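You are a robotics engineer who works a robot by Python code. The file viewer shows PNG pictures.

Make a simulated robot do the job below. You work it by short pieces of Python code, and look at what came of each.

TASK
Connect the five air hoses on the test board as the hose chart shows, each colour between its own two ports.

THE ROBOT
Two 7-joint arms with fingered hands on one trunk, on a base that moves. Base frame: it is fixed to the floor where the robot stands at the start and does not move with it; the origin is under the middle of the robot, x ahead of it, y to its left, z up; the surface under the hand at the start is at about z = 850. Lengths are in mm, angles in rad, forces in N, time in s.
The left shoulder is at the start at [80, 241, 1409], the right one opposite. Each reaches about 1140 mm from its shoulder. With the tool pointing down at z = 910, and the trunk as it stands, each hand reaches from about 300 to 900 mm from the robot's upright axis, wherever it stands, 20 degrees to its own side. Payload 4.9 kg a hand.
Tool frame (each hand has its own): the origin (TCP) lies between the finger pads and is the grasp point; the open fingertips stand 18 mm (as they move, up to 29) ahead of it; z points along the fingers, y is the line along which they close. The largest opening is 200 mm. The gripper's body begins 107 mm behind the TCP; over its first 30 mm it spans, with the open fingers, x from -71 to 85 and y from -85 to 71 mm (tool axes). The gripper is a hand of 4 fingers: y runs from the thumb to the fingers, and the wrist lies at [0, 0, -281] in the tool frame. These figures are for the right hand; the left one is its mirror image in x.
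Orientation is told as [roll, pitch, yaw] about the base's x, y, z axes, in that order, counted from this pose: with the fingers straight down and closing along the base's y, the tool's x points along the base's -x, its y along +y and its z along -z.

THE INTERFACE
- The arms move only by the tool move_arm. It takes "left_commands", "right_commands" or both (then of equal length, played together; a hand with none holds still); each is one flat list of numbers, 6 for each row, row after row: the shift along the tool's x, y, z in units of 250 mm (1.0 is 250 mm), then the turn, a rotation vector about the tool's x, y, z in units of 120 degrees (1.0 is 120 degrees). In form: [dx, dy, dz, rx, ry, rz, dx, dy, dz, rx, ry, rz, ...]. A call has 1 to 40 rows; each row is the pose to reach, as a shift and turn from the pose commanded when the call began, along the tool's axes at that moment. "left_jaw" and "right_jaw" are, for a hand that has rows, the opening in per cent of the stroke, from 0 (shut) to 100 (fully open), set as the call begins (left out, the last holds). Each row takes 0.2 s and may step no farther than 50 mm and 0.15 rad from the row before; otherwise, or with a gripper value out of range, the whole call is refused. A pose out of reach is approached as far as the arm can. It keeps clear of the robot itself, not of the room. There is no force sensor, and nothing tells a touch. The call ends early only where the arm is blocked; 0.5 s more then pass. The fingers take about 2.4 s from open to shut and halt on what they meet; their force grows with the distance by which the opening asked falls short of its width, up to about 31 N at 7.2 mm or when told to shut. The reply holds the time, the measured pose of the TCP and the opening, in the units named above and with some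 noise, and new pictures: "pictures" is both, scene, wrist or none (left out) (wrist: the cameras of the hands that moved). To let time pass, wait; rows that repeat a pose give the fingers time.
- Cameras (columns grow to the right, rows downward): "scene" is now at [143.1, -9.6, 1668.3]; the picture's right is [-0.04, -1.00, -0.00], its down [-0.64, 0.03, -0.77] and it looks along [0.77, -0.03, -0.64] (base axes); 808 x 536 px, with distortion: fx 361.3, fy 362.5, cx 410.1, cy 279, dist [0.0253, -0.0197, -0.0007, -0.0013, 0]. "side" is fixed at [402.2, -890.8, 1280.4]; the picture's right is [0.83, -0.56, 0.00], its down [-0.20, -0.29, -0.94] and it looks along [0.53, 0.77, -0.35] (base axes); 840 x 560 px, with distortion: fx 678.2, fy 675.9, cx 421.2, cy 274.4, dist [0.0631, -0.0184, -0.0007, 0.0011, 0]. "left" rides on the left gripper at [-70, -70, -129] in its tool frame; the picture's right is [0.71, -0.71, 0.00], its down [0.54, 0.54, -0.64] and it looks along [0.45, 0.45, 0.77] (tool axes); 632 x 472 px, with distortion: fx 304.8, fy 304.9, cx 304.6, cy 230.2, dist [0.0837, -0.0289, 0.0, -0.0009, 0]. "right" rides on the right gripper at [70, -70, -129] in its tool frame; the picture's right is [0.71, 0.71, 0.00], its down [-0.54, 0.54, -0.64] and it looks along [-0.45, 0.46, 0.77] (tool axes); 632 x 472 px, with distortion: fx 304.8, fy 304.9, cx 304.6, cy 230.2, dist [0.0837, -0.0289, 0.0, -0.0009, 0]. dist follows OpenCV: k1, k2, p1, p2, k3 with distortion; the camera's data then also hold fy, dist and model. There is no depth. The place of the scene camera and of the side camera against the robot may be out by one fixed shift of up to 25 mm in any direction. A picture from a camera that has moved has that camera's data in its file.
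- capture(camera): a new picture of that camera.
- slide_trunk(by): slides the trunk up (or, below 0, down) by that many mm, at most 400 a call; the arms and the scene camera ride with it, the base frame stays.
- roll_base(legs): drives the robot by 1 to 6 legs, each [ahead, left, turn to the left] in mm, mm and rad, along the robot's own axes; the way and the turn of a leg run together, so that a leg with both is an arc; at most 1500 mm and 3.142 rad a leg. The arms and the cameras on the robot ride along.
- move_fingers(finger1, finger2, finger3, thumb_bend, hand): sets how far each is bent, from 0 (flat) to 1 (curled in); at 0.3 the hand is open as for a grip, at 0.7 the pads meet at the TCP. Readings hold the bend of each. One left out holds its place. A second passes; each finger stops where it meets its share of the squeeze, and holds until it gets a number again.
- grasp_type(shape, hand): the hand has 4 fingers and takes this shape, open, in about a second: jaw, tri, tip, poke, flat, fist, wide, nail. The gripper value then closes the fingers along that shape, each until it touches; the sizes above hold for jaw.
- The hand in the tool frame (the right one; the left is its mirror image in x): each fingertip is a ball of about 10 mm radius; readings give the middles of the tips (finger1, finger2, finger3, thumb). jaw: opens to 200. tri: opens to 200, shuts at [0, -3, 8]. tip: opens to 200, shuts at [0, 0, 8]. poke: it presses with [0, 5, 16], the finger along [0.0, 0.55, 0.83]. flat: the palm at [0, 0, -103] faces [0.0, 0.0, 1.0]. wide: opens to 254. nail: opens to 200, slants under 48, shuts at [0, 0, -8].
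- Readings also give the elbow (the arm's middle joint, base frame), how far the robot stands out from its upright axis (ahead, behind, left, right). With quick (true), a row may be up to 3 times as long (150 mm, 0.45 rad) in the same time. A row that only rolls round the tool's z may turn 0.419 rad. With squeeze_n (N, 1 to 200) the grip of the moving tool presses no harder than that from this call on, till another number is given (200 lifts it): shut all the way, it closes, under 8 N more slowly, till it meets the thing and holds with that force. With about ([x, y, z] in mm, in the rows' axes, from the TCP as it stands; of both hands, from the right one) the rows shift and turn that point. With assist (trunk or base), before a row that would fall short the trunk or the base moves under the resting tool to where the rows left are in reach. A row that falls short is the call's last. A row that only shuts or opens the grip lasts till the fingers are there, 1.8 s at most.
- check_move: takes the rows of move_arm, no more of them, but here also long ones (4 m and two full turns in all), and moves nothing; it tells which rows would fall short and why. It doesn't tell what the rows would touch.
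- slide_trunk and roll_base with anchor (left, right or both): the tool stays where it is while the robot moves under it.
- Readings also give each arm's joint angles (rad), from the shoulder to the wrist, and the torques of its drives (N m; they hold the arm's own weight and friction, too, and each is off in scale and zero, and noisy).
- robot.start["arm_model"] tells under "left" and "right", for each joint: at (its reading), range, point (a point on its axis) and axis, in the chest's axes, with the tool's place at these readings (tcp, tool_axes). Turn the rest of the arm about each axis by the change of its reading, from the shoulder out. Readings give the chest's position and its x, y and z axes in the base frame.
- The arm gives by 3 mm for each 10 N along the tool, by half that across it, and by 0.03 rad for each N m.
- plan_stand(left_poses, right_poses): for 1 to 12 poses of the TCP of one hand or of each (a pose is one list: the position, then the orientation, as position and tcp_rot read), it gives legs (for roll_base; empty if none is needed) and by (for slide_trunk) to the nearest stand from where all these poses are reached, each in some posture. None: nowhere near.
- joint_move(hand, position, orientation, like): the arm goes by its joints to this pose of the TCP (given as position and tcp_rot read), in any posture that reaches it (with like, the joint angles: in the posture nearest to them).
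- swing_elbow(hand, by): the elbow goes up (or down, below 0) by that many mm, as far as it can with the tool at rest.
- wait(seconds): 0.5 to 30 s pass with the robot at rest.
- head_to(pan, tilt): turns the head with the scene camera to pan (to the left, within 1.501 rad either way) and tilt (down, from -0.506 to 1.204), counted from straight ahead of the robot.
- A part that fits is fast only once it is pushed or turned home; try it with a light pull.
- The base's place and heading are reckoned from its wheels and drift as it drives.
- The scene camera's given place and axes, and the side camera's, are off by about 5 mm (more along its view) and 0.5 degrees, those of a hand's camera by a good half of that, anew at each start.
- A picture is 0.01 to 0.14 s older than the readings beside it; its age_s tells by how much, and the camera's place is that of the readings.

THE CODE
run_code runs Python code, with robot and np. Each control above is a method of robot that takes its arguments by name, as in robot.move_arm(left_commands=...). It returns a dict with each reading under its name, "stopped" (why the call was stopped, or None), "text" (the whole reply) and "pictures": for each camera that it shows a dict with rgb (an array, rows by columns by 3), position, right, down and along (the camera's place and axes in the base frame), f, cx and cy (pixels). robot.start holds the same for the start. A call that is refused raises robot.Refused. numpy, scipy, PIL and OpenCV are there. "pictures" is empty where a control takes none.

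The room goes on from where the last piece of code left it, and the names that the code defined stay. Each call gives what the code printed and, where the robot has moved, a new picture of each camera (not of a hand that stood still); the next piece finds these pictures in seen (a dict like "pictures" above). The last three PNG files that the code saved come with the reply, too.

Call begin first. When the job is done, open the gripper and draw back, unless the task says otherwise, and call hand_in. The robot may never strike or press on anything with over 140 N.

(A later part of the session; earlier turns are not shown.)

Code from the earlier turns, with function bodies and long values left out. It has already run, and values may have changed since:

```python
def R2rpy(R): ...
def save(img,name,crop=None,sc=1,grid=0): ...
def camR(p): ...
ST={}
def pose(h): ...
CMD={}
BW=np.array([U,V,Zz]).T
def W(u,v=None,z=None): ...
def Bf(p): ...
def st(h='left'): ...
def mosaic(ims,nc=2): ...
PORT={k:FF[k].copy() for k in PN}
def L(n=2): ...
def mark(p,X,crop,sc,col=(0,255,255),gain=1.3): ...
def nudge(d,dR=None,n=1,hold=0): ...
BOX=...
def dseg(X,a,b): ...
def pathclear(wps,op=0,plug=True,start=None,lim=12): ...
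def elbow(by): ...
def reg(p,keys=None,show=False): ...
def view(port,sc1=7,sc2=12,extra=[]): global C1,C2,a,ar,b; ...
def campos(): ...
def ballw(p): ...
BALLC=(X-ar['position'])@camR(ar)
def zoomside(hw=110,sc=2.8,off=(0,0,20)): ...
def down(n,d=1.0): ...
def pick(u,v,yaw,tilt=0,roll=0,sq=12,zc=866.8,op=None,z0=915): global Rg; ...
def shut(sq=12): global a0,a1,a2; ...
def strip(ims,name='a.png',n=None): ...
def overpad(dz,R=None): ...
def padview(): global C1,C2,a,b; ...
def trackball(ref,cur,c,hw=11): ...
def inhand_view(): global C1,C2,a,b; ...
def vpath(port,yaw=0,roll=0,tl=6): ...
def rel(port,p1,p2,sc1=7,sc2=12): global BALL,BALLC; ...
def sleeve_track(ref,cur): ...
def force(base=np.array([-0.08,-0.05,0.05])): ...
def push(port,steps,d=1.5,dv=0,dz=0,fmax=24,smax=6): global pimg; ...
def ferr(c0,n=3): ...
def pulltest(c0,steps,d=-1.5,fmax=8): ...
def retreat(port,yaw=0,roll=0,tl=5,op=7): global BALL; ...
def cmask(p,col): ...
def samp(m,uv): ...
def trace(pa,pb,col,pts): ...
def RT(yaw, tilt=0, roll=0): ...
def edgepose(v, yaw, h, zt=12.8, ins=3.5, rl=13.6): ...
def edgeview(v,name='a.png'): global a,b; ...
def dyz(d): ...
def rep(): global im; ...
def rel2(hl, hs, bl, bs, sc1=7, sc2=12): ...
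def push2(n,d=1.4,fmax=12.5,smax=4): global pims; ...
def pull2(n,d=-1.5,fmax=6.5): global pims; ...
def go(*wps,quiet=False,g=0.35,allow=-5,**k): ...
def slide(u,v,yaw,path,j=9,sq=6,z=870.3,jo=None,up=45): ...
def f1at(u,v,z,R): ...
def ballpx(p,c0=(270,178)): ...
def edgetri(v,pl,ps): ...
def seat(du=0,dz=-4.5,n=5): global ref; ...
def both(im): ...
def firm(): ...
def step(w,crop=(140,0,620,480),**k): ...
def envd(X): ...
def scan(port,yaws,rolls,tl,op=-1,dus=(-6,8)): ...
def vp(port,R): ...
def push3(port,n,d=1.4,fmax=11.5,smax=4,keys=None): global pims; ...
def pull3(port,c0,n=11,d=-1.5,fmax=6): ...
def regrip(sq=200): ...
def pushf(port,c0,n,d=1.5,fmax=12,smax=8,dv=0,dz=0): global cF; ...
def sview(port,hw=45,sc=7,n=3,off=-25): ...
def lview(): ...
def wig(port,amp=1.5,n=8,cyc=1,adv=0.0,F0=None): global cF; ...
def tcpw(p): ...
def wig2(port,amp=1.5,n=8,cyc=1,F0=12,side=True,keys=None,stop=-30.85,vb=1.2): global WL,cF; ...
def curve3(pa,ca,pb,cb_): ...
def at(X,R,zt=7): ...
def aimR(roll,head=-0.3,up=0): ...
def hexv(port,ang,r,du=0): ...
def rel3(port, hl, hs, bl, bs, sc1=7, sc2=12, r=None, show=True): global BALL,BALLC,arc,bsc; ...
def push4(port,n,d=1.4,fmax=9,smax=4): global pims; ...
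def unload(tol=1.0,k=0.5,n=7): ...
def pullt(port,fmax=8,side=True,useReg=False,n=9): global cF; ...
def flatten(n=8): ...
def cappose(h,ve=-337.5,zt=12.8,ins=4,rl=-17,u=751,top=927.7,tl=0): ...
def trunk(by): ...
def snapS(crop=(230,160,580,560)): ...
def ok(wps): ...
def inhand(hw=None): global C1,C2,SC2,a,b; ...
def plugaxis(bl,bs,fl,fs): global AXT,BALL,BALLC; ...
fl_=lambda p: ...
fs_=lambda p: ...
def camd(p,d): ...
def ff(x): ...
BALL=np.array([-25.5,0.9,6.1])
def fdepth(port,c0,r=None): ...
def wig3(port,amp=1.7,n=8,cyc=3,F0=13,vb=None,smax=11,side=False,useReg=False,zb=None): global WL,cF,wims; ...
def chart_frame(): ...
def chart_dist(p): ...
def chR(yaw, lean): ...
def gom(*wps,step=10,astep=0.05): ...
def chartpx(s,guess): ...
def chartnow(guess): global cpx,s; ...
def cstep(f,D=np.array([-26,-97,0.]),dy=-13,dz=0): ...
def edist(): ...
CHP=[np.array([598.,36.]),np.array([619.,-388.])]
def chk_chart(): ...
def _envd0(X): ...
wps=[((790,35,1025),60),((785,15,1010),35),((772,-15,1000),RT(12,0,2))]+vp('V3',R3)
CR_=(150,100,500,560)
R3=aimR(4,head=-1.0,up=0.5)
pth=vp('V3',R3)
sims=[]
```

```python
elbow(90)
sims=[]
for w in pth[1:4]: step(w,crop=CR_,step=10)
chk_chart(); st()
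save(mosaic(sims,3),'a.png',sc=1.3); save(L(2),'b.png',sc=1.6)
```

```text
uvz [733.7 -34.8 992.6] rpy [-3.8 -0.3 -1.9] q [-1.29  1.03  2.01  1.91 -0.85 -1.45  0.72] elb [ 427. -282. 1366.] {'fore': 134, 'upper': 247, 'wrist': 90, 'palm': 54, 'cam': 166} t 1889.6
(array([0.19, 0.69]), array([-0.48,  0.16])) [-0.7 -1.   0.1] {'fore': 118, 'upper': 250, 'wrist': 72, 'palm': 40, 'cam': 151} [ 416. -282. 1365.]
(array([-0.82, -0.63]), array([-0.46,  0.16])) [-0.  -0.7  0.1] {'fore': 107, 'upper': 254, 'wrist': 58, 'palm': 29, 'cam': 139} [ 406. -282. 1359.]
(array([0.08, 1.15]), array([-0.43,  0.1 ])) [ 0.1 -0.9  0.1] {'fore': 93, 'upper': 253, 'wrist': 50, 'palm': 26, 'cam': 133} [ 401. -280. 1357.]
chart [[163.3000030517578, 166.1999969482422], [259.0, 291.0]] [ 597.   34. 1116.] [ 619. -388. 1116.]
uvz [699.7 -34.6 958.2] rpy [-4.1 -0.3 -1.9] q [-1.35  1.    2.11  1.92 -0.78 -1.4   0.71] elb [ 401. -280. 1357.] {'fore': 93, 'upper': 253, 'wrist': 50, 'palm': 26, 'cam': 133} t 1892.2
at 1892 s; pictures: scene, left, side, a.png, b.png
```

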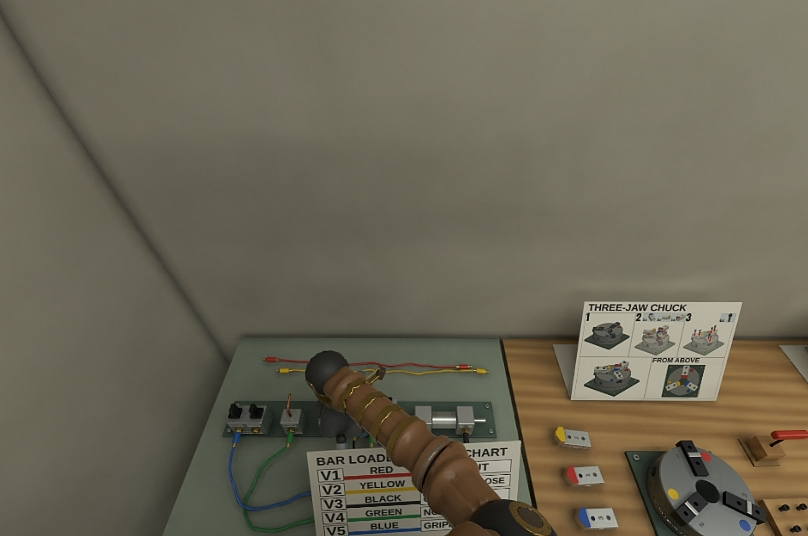

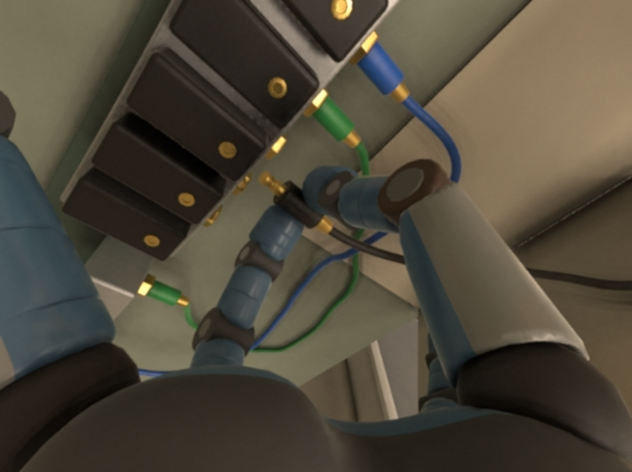

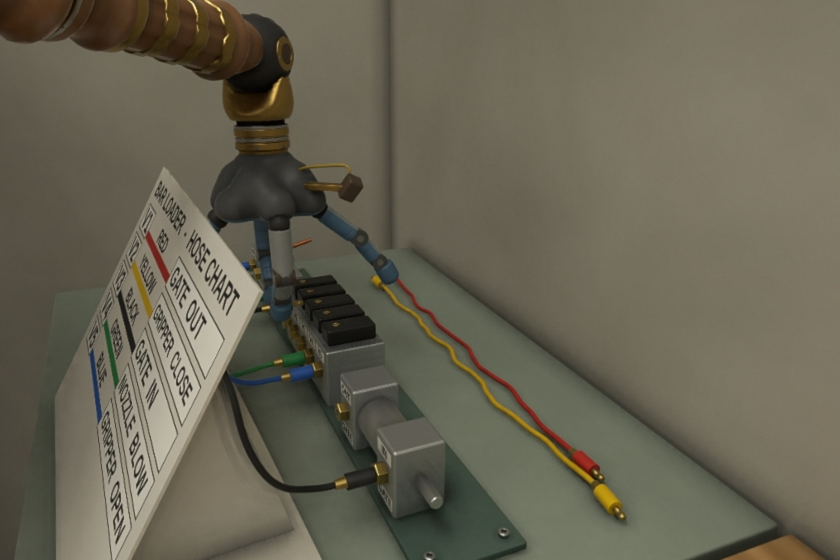

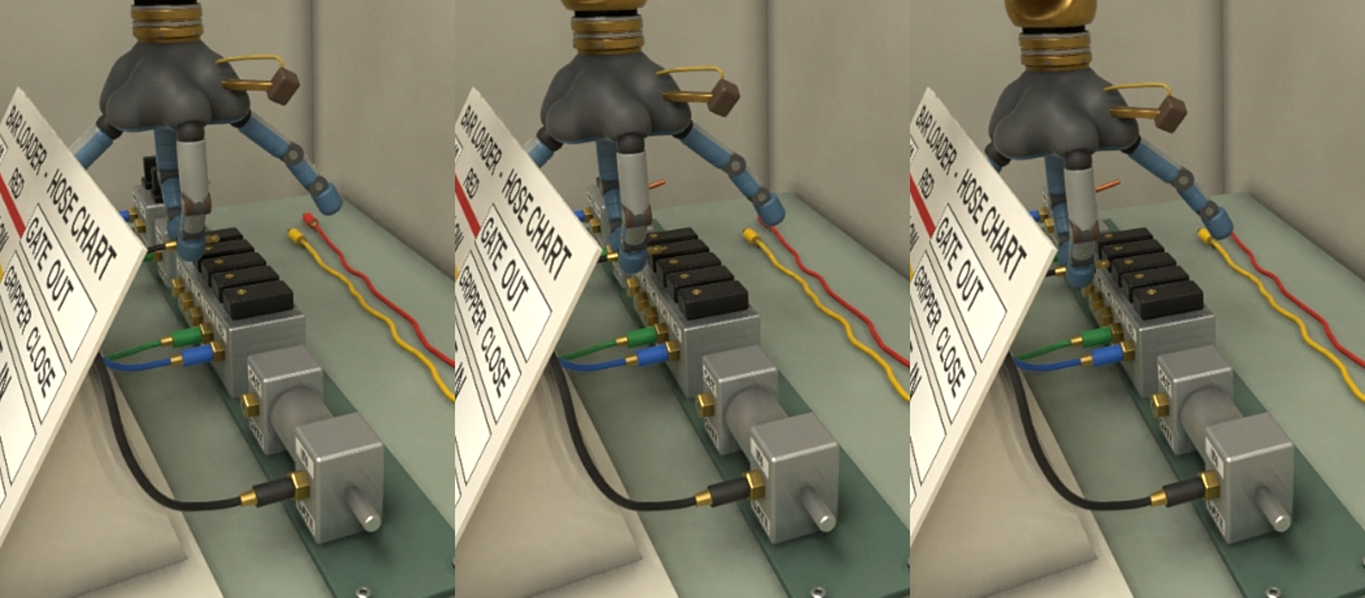

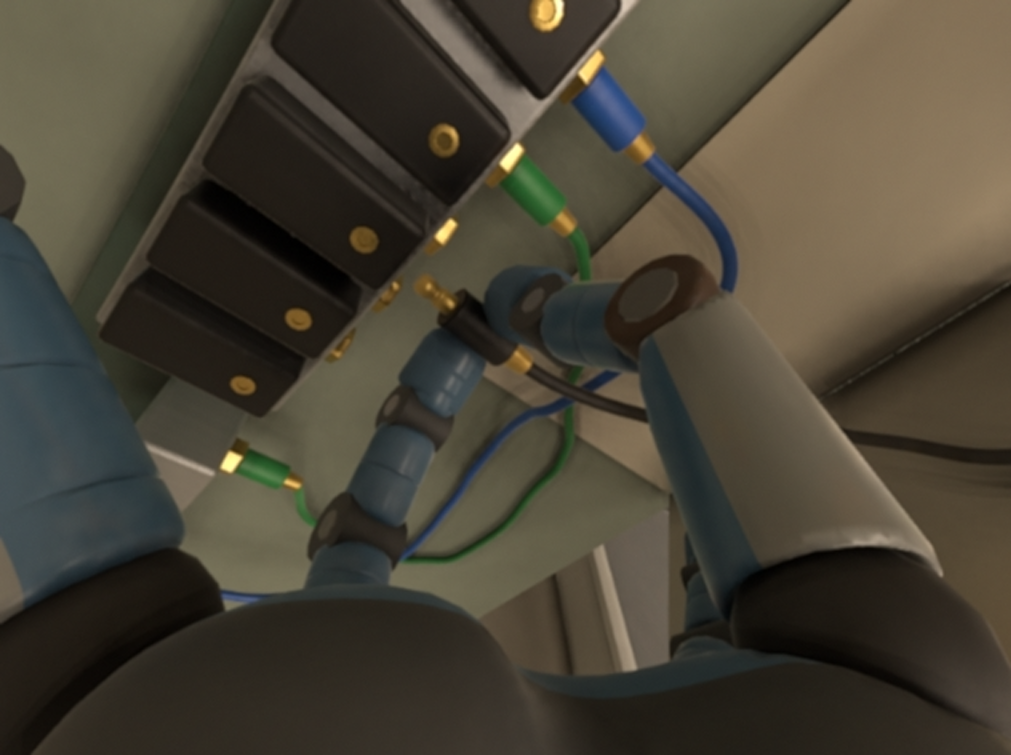

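```python
sims=[]
for w in pth[4:7]: step(w,crop=CR_,step=8)
chk_chart(); st()
view('V3',extra=[pose('left')[0]+pose('left')[1]@BALL]); print(tcpw(ar))
```

```text
(array([0.01, 0.92]), array([-0.39,  0.04])) [ 0.6 -0.2  0. ] {'fore': 77, 'upper': 251, 'wrist': 46, 'palm': 30, 'cam': 133} [ 399. -278. 1350.]
(array([0.86, 2.63]), array([-0.31,  0.06])) [-0.1 -0.1  0. ] {'fore': 64, 'upper': 251, 'wrist': 39, 'palm': 30, 'cam': 131} [ 394. -274. 1344.]
(array([0.83, 2.61]), array([-0.29, -0.04])) [ 0.1 -0.2  0. ] {'fore': 51, 'upper': 250, 'wrist': 34, 'palm': 32, 'cam': 132} [ 393. -271. 1344.]
chart [[163.3000030517578, 166.10000610351562], [259.0, 291.0]] [ 597.   34. 1116.] [ 619. -388. 1116.]
uvz [683.5 -36.9 916. ] rpy [-4.2 -0.2 -1.9] q [-1.37  0.96  2.17  1.86 -0.72 -1.34  0.71] elb [ 393. -271. 1344.] {'fore': 51, 'upper': 250, 'wrist': 34, 'palm': 32, 'cam': 132} t 1894.7
reg ['D2', 'D3', 'D4'] shift [ 0.04 -0.95 -1.89] [0.4 0.2 0.7] res [-0.1  0.1  0.3 -0.3 -0.1  0.1]
(218, 121, 314, 217) (262, 317, 318, 373)
(array([682.6, -36.8, 914.9]), array([-4.2, -0.2, -1.9]))
at 1895 s; pictures: scene, left, side, a.png
```

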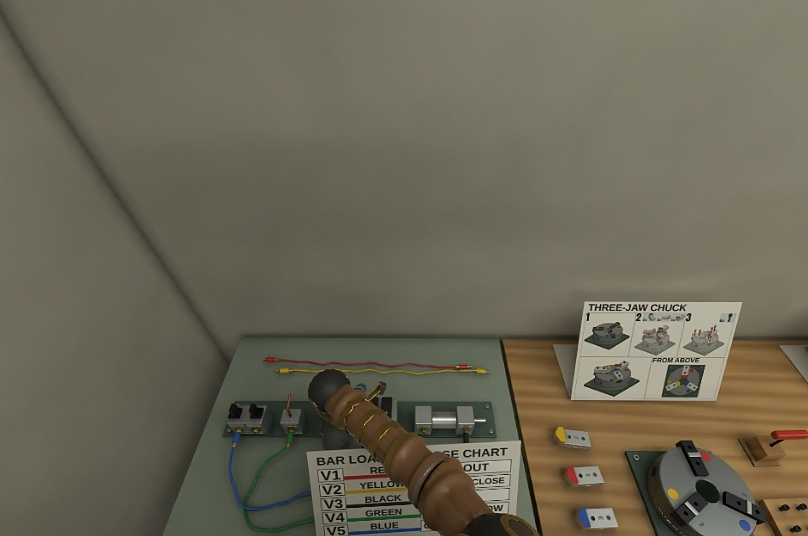

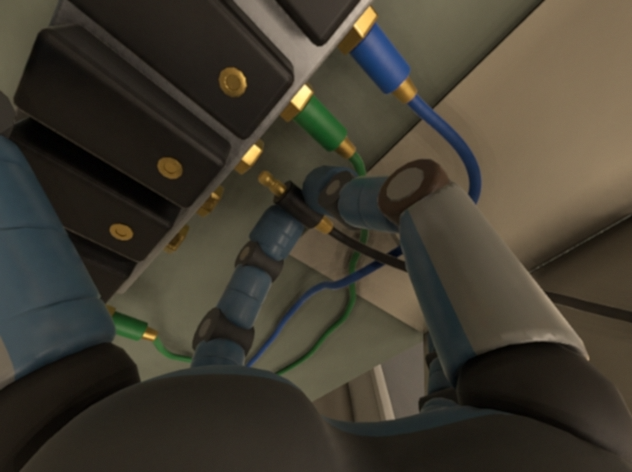

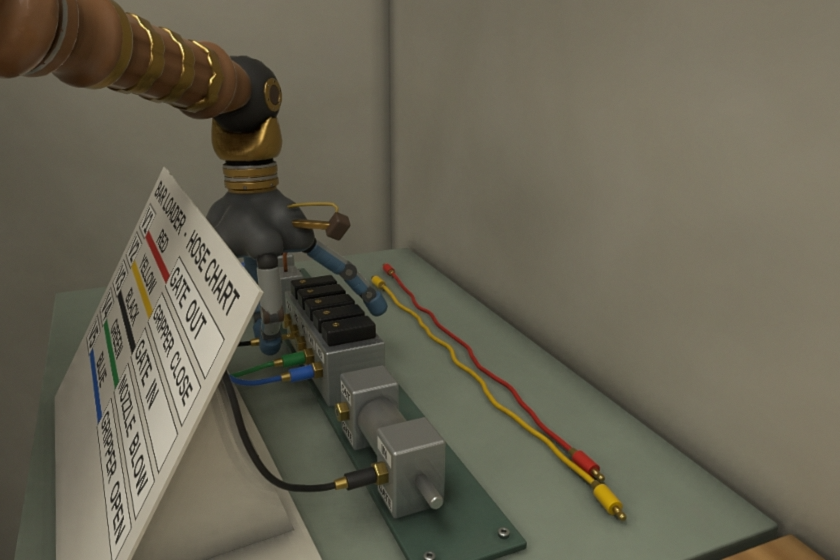

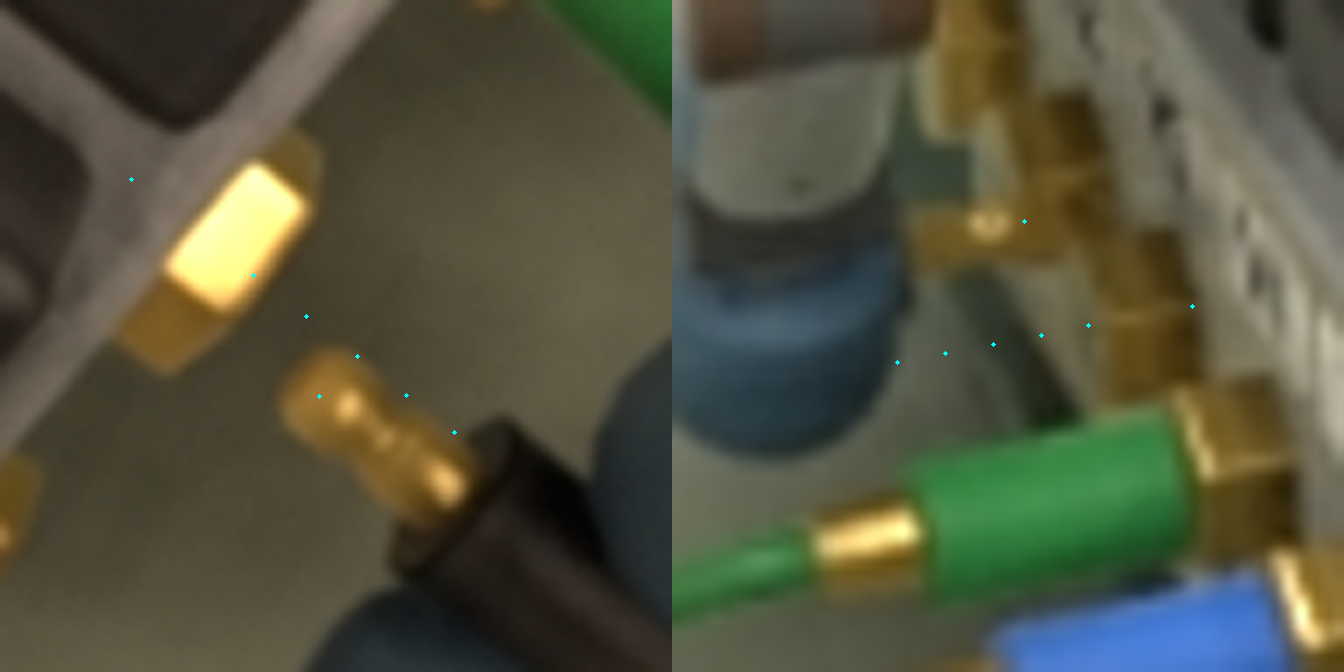

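```python
B_old=BALL.copy()
d=rel('V3',(329,397),(1012,232))
print(Bf(CMD['left'][0]),Bf(pose('left')[0]),force())
```

```text
rel [-7.05 -1.34 12.76] [0.2, 0.2] tool [-28.05   0.32   6.62]
[683.944 -36.038 915.996] [683.528 -36.932 916.   ] [ 0.1 -0.2  0. ]
at 1895 s; pictures: none, as the robot has not moved
```

```python
nudge((1.8,1.3,-6.5),n=2,hold=1); print(force(),ST['left_fingertips'])
nudge((0.2,0,-6.2),n=3,hold=2); print(force(),ST['left_fingertips'])
view('V3'); X=ar['position']+camR(ar)@BALLC; print('ball',Bf(X-PORT['V3']).round(2),tcpw(ar))
view('V3',extra=[X]); st()
```

```text
[ 0.1 -0.5  0. ] [[-140.4, -0.1, -10.0], [-0.1, 14.0, 6.8], [140.4, 0.4, -9.9], [0.1, -13.0, 7.1]]
[ 0.1 -0.7  0.1] [[-140.4, -0.1, -10.0], [-0.1, 14.0, 6.8], [140.4, 0.4, -9.9], [0.1, -13.0, 7.1]]
reg ['D2', 'D3', 'D4'] shift [ 0.83 -1.17 -0.4 ] [ 0.  -0.5  0.1] res [-0.2  0.2  0.4 -0.4 -0.1  0.1]
(223, 132, 319, 228) (262, 317, 318, 373)
ball [-4.51  0.58  0.31] (array([685.1, -34.9, 902.4]), array([-4.2, -0.3, -1.9]))
reg ['D2', 'D3', 'D4'] shift [ 0.83 -1.17 -0.4 ] [ 0.  -0.5  0.1] res [-0.2  0.2  0.4 -0.4 -0.1  0.1]
(223, 132, 319, 228) (262, 317, 318, 373)
uvz [686.7 -34.2 903.4] rpy [-4.1 -0.3 -1.8] q [-1.36  0.95  2.18  1.83 -0.72 -1.32  0.72] elb [ 397. -268. 1330.] {'fore': 42, 'upper': 244, 'wrist': 37, 'palm': 40, 'cam': 140} t 1896.5
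at 1897 s; pictures: scene, left, side, a.png
```

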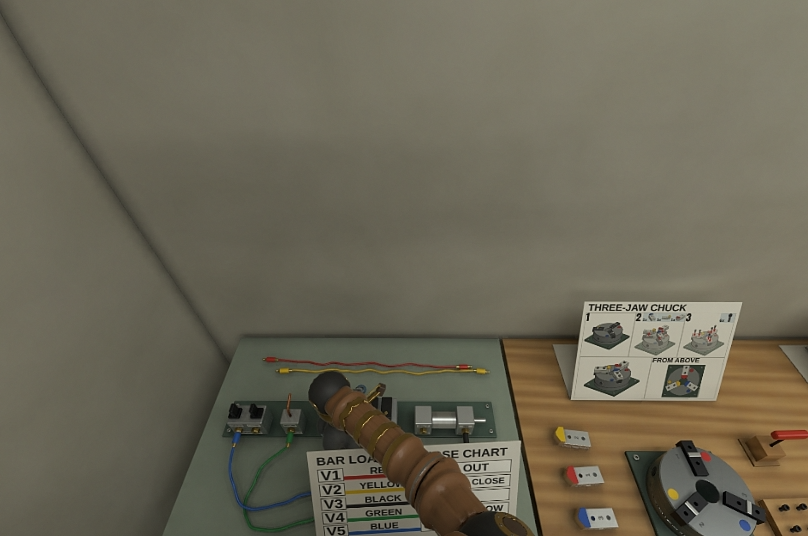

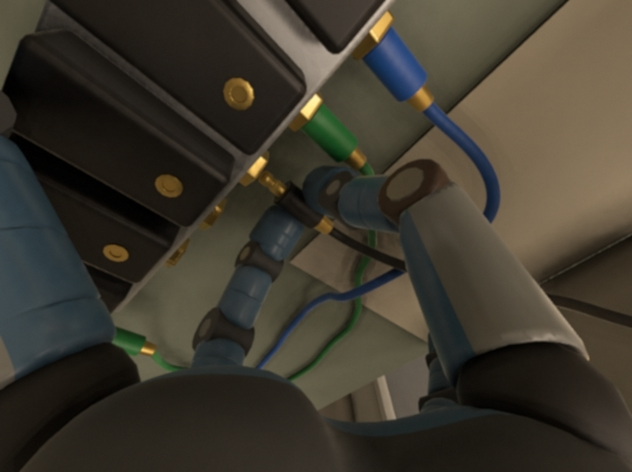

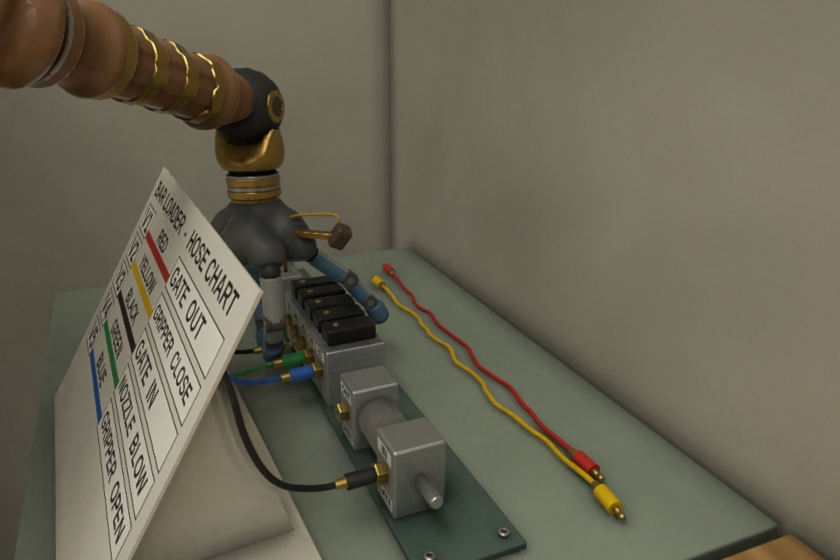

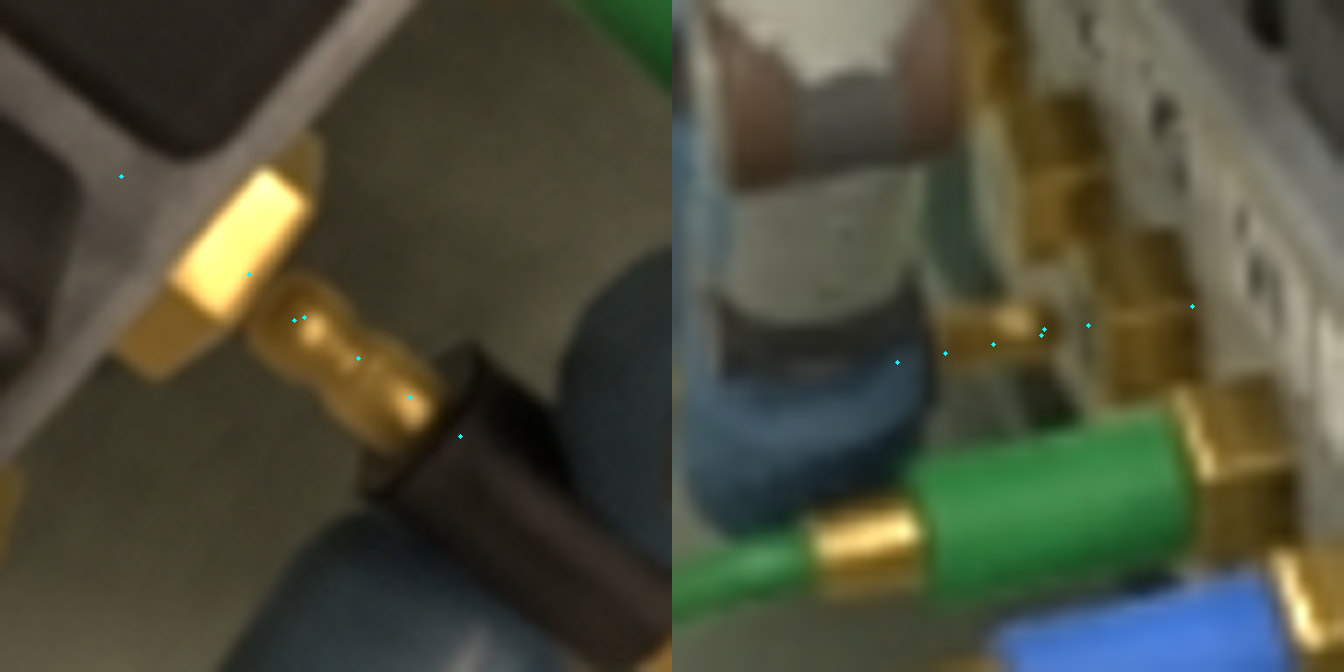

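```python
nudge((0,-0.5,-0.2),hold=1)
REF=L(2);PUSH=[-4.5];FB=force()*[0,1,1]; print(FB)
push4('V3',12,fmax=7.5)
view('V3'); print(tcpw(ar))
```

```text
[-0.   0.2 -0. ]
cmd -3.1 ball [-3.2  0.2  1.3] slip [0.14 0.12] F [-0.4 -0.2  0. ]
cmd -1.7 ball [-0.8  2.3  0. ] slip [0.2  0.11] F [-0.8 -0.1  0. ]
cmd -0.3 ball [0.4 0.4 1.3] slip [0.2  0.02] F [ 0.5 -0.5  0. ]
cmd 1.1 ball [2.4 1.  1.7] slip [ 2.73 -0.04] F [ 0.1 -0.8  0.1]
cmd 2.5 ball [2.5 1.7 1. ] slip [3.67 0.21] F [ 0.6 -0.1  0. ]
cmd 3.9 ball [4.3 1.  1.4] slip [4.71 0.55] F [ 1.6 -0.4  0. ]
slip!
reg ['D2', 'D3', 'D4'] shift [ 0.81 -1.13 -0.45] [ 0.1 -0.8  0.6] res [-0.3  0.1  0.4 -0.3 -0.1  0.1]
(235, 143, 331, 239) (262, 317, 318, 373)
(array([693.7, -35.6, 902.7]), array([-4.1, -0.3, -1.9]))
at 1902 s; pictures: scene, left, side, b.png, a.png
```

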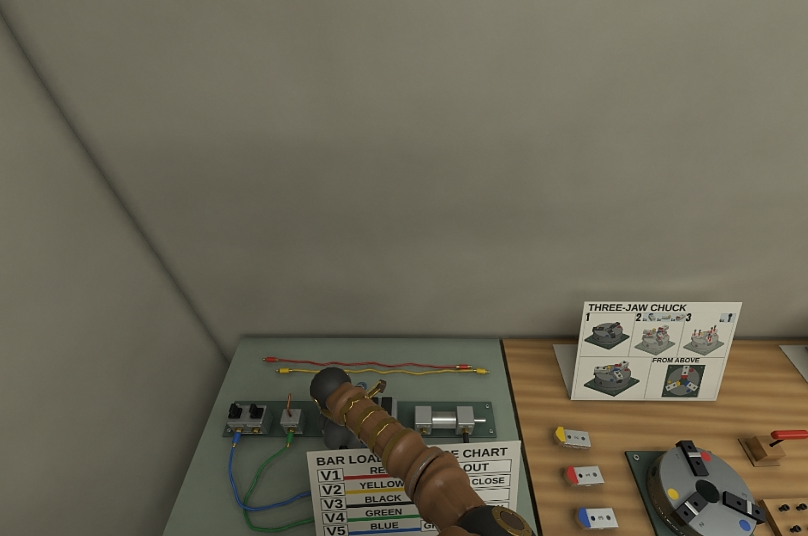

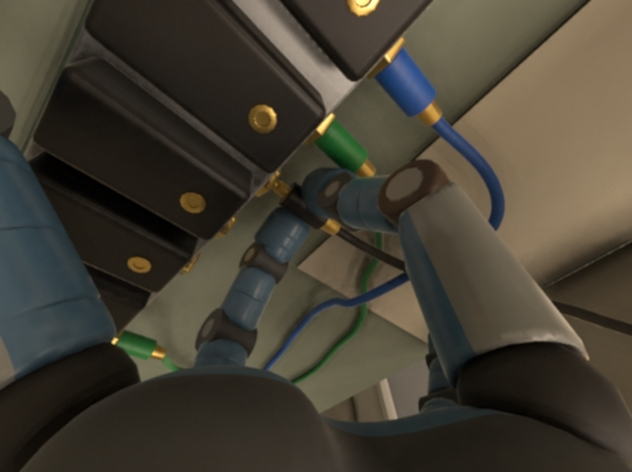

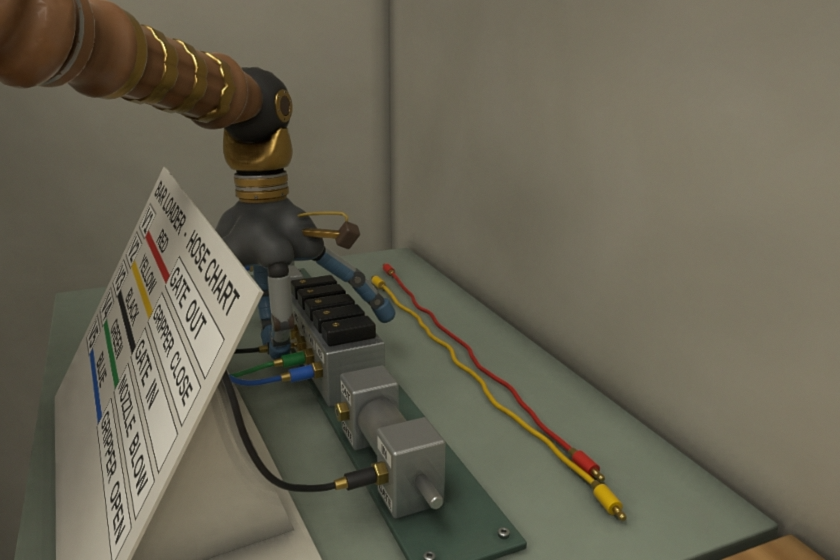

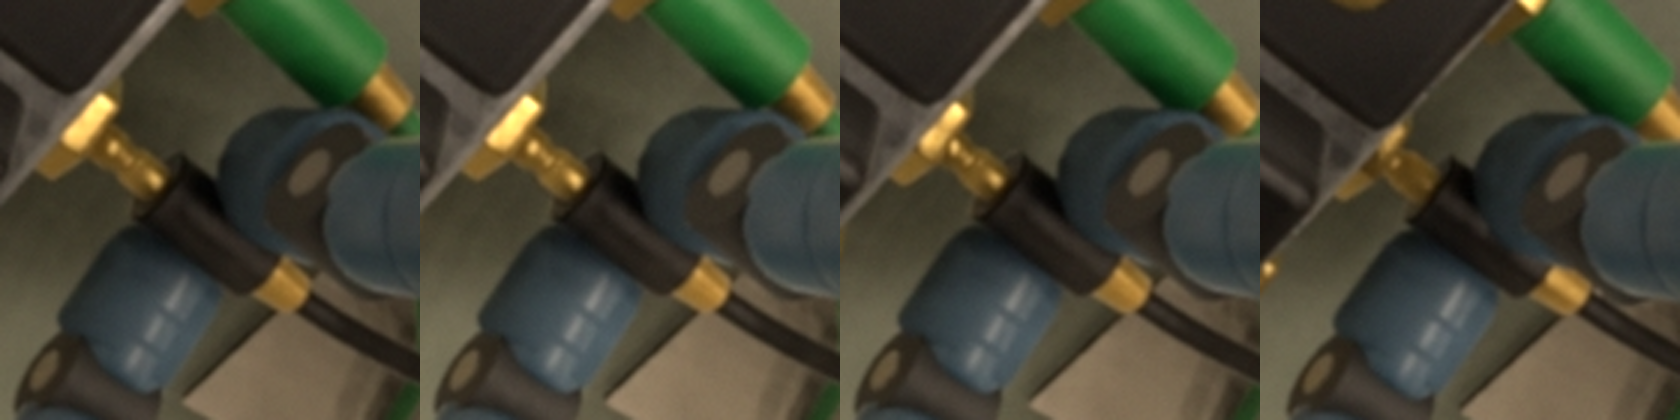

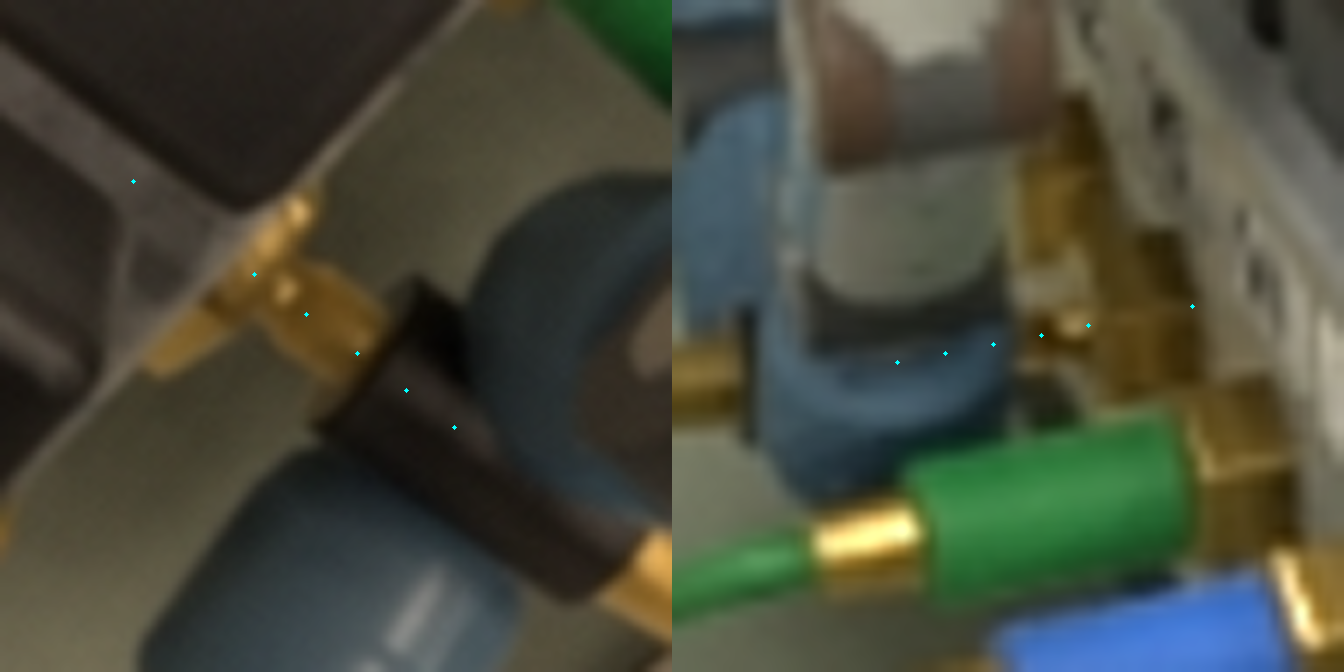

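```python
print(ST['left_fingertips'],ST['left_bend'],ST['left_gripper_width'],force())
now=L(3)
save(np.hstack([mark(REF,[],(250,155,350,265),6,gain=1.7),mark(now,[],(250,155,350,265),6,gain=1.7)]),'a.png')
save(sview('V3',hw=40,sc=12,n=5),'b.png')
print(fdepth('V3',(265,348)))
```

```text
[[-140.4, -0.1, -10.0], [1.9, 12.7, 5.0], [140.4, 0.4, -9.9], [0.0, -13.0, 6.0]] [0.0, 0.7, 0.03, 0.67] 126.6 [ 1.6 -0.4  0. ]
(array([262.96, 348.34]), array([-41. ,   0. ,   2.3]))
at 1902 s; pictures: a.png, b.png
```

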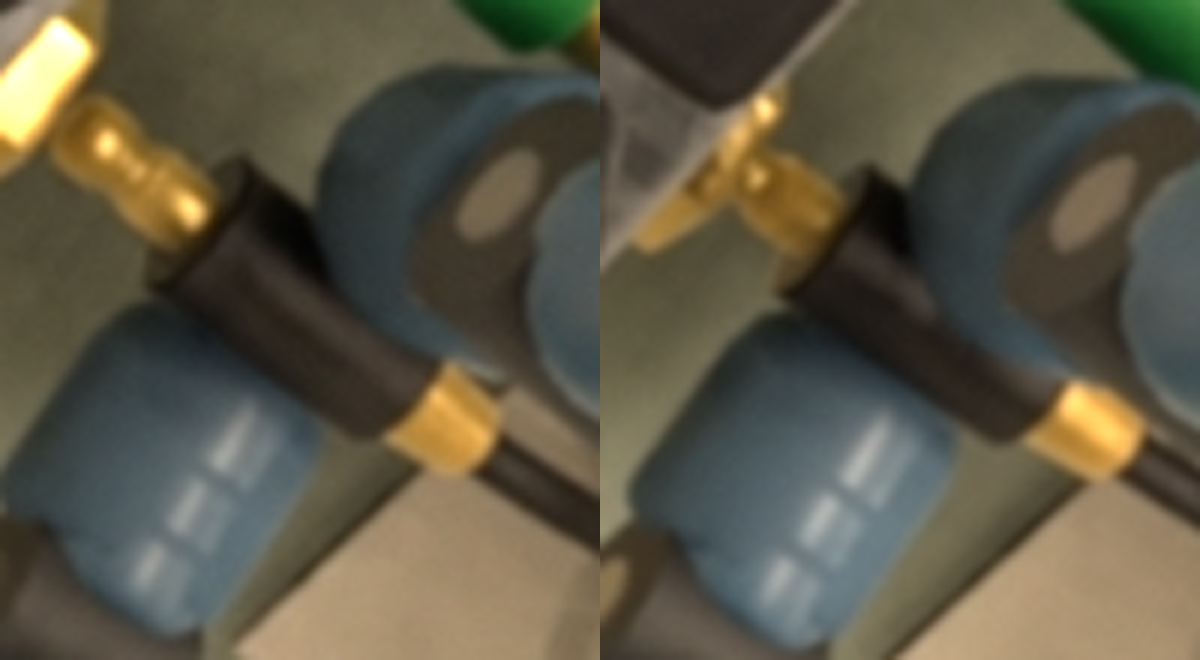

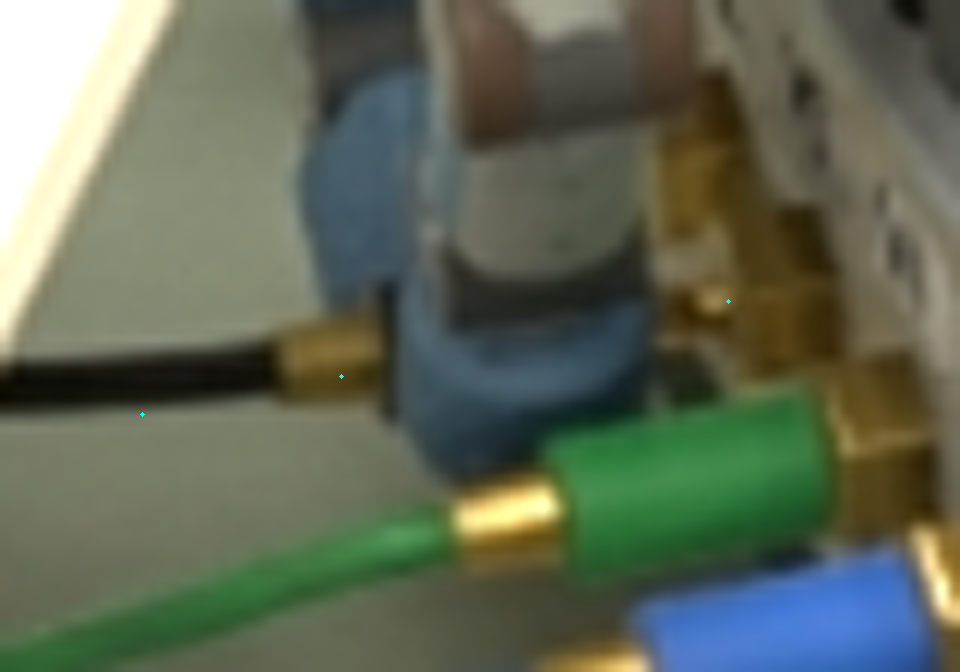

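```python
cF=np.array([263.,348.3])
nudge((-0.5,1.0,-2.2),n=2,hold=1); PUSH[0]-=0.5
cF,X=fdepth('V3',cF); print(X,force(),ST['left_fingertips'])
REF=L(2)
for i in range(7):
    nudge((1.3,0,0),hold=1); PUSH[0]+=1.3; im=L(1); cF,X=fdepth('V3',cF); f=force(); sl=sleeve_track(REF,im)
    print('cmd %.1f'%PUSH[0],X,f,sl,ST['left_fingertips'][1::2],tcpw(reg(im))[0]-Bf(PORT['V3']).round(1))
    if f[0]>7.5 or np.linalg.norm(sl)>5: break
save(np.hstack([mark(REF,[],(250,155,350,265),6,gain=1.7),mark(L(2),[],(250,155,350,265),6,gain=1.7)]),'a.png')
save(sview('V3',hw=40,sc=12,n=5),'b.png')
```

```text
[-41.4   0.   -0.3] [ 0.2  0.1 -0. ] [[-140.4, -0.1, -10.0], [1.9, 12.7, 5.0], [140.4, 0.4, -9.9], [0.0, -13.0, 6.0]]
cmd 4.7 [-41.2   0.   -0.6] [2.2 0.2 0. ] [0.29 0.25] [[1.9, 12.7, 5.0], [0.0, -13.0, 6.0]] [-24.1   1.2   5. ]
cmd 6.0 [-40.7   0.   -1. ] [ 3.1  0.5 -0. ] [0.58 0.51] [[2.7, 12.0, 5.2], [0.0, -13.0, 6.0]] [-23.2   0.7   5.1]
cmd 7.3 [-40.1   0.   -0.4] [ 4.1  0.5 -0. ] [0.9  0.71] [[3.7, 10.9, 5.0], [0.0, -13.0, 6.0]] [-22.3   0.7   5.7]
cmd 8.6 [-37.7   0.   -0.5] [ 3.2  0.7 -0. ] [0.81 0.74] [[3.7, 10.9, 5.0], [0.0, -13.0, 6.0]] [-20.1   0.7   5.3]
cmd 9.9 [-37.2   0.   -0.7] [ 4.3 -0.1  0. ] [1.04 0.85] [[3.7, 10.9, 5.0], [0.0, -13.0, 6.0]] [-19.6   0.7   5.2]
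cmd 11.2 [-37.2   0.   -0.7] [ 7.1  0.5 -0. ] [1.45 1.2 ] [[3.7, 10.9, 5.0], [0.0, -13.0, 6.0]] [-19.2   0.7   5.2]
cmd 12.5 [-37.    0.   -0.9] [ 8.4  1.7 -0.1] [1.68 1.17] [[3.7, 10.9, 5.0], [0.0, -13.0, 6.0]] [-19.    0.9   5. ]
at 1907 s; pictures: scene, left, side, a.png, b.png
```

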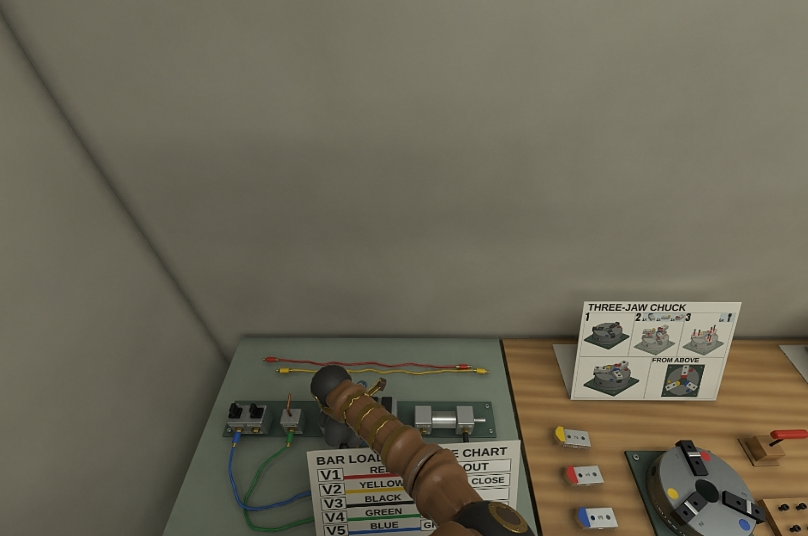

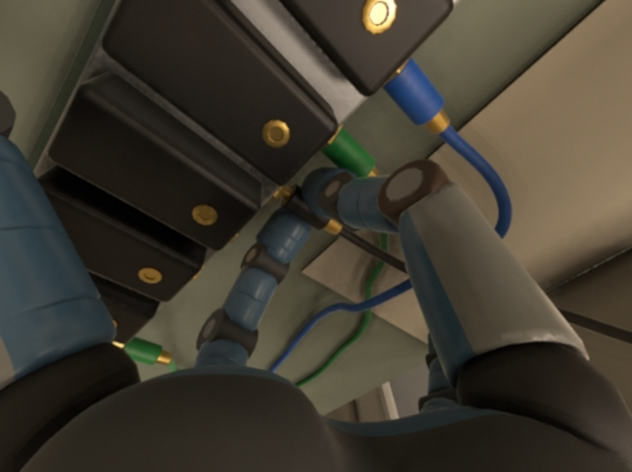

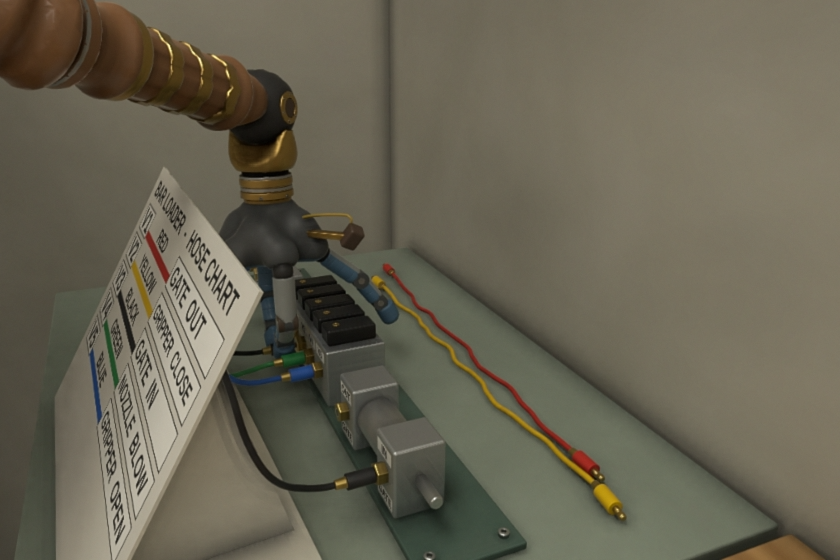

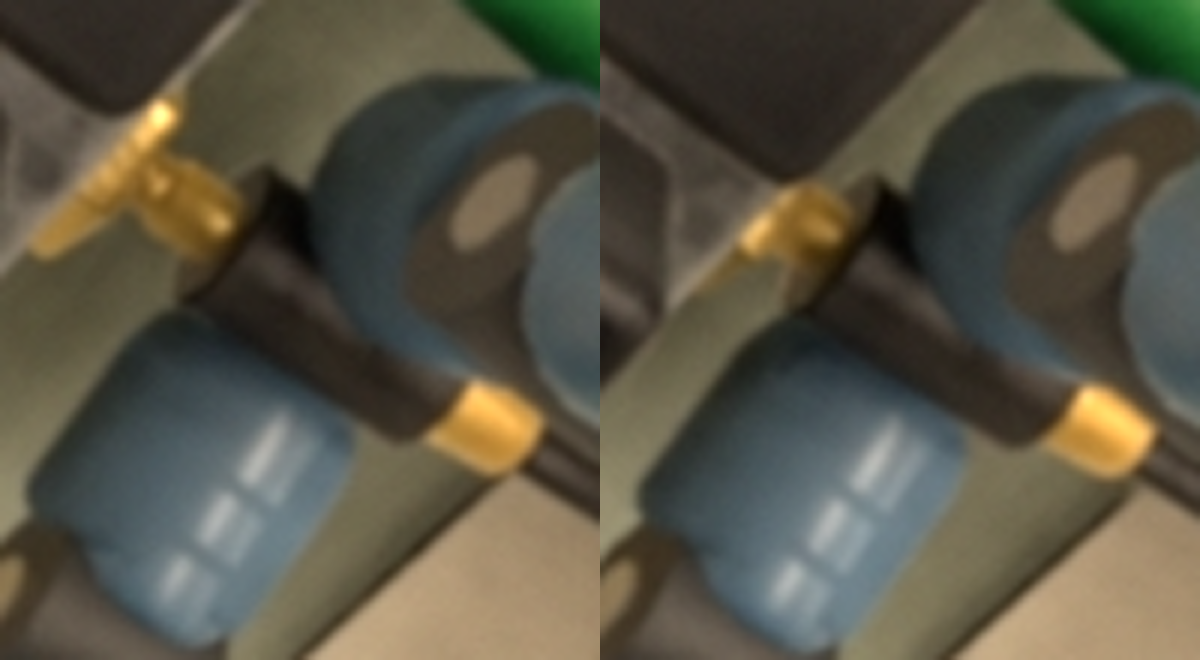

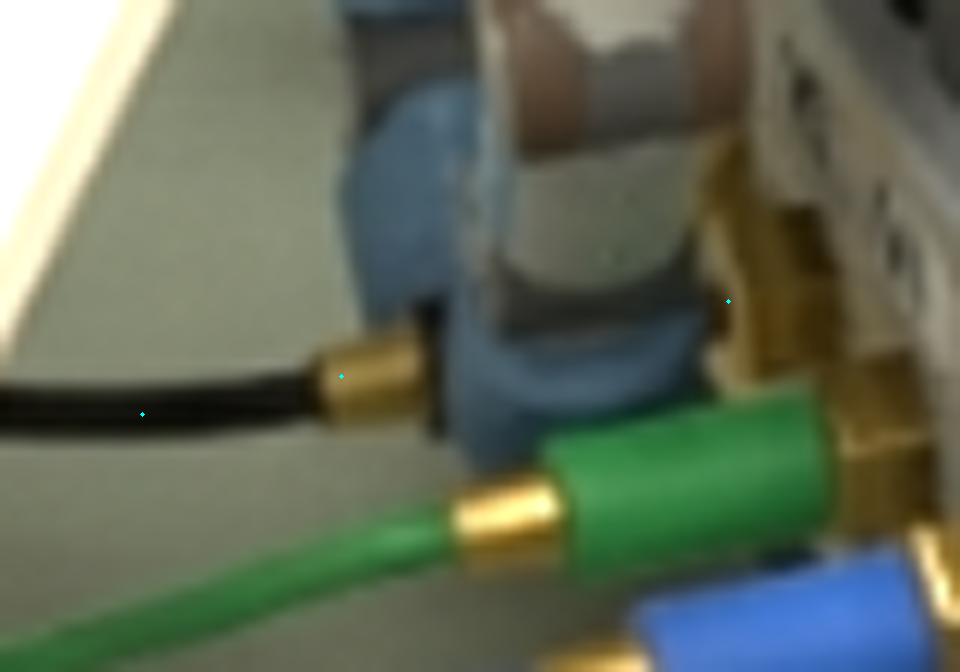

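```python
REF=L(2)
wig3('V3',cyc=2,F0=11,side=True,zb=-0.8,useReg=True,smax=8)
print(ST['left_fingertips'])
save(sview('V3',hw=40,sc=12,n=5),'a.png')
```

```text
cyc 0 cmd 16.7 off [0. 0.] F [ 9.9  1.2 -0.1] hand [-16.8   1.4   5. ] slip [1.5 0.9] plug -17.7 f2x 4.7 ('ferrule', array([-35.7,   0. ,  -0.8]), 'play 2.2')
cyc 1 cmd 18.4 off [0. 0.] F [10.4  0.5 -0. ] hand [-14.6   1.6   4.9] slip [3.6 2.6] plug -17.0 f2x 6.2 ('ferrule', array([-35.1,   0. ,  -1. ]), 'play 1.6')
[[-140.4, -0.1, -10.0], [6.2, 11.2, 5.0], [140.4, 0.4, -9.9], [-0.1, -13.1, 5.6]]
at 1916 s; pictures: scene, left, side, b.png, a.png
```

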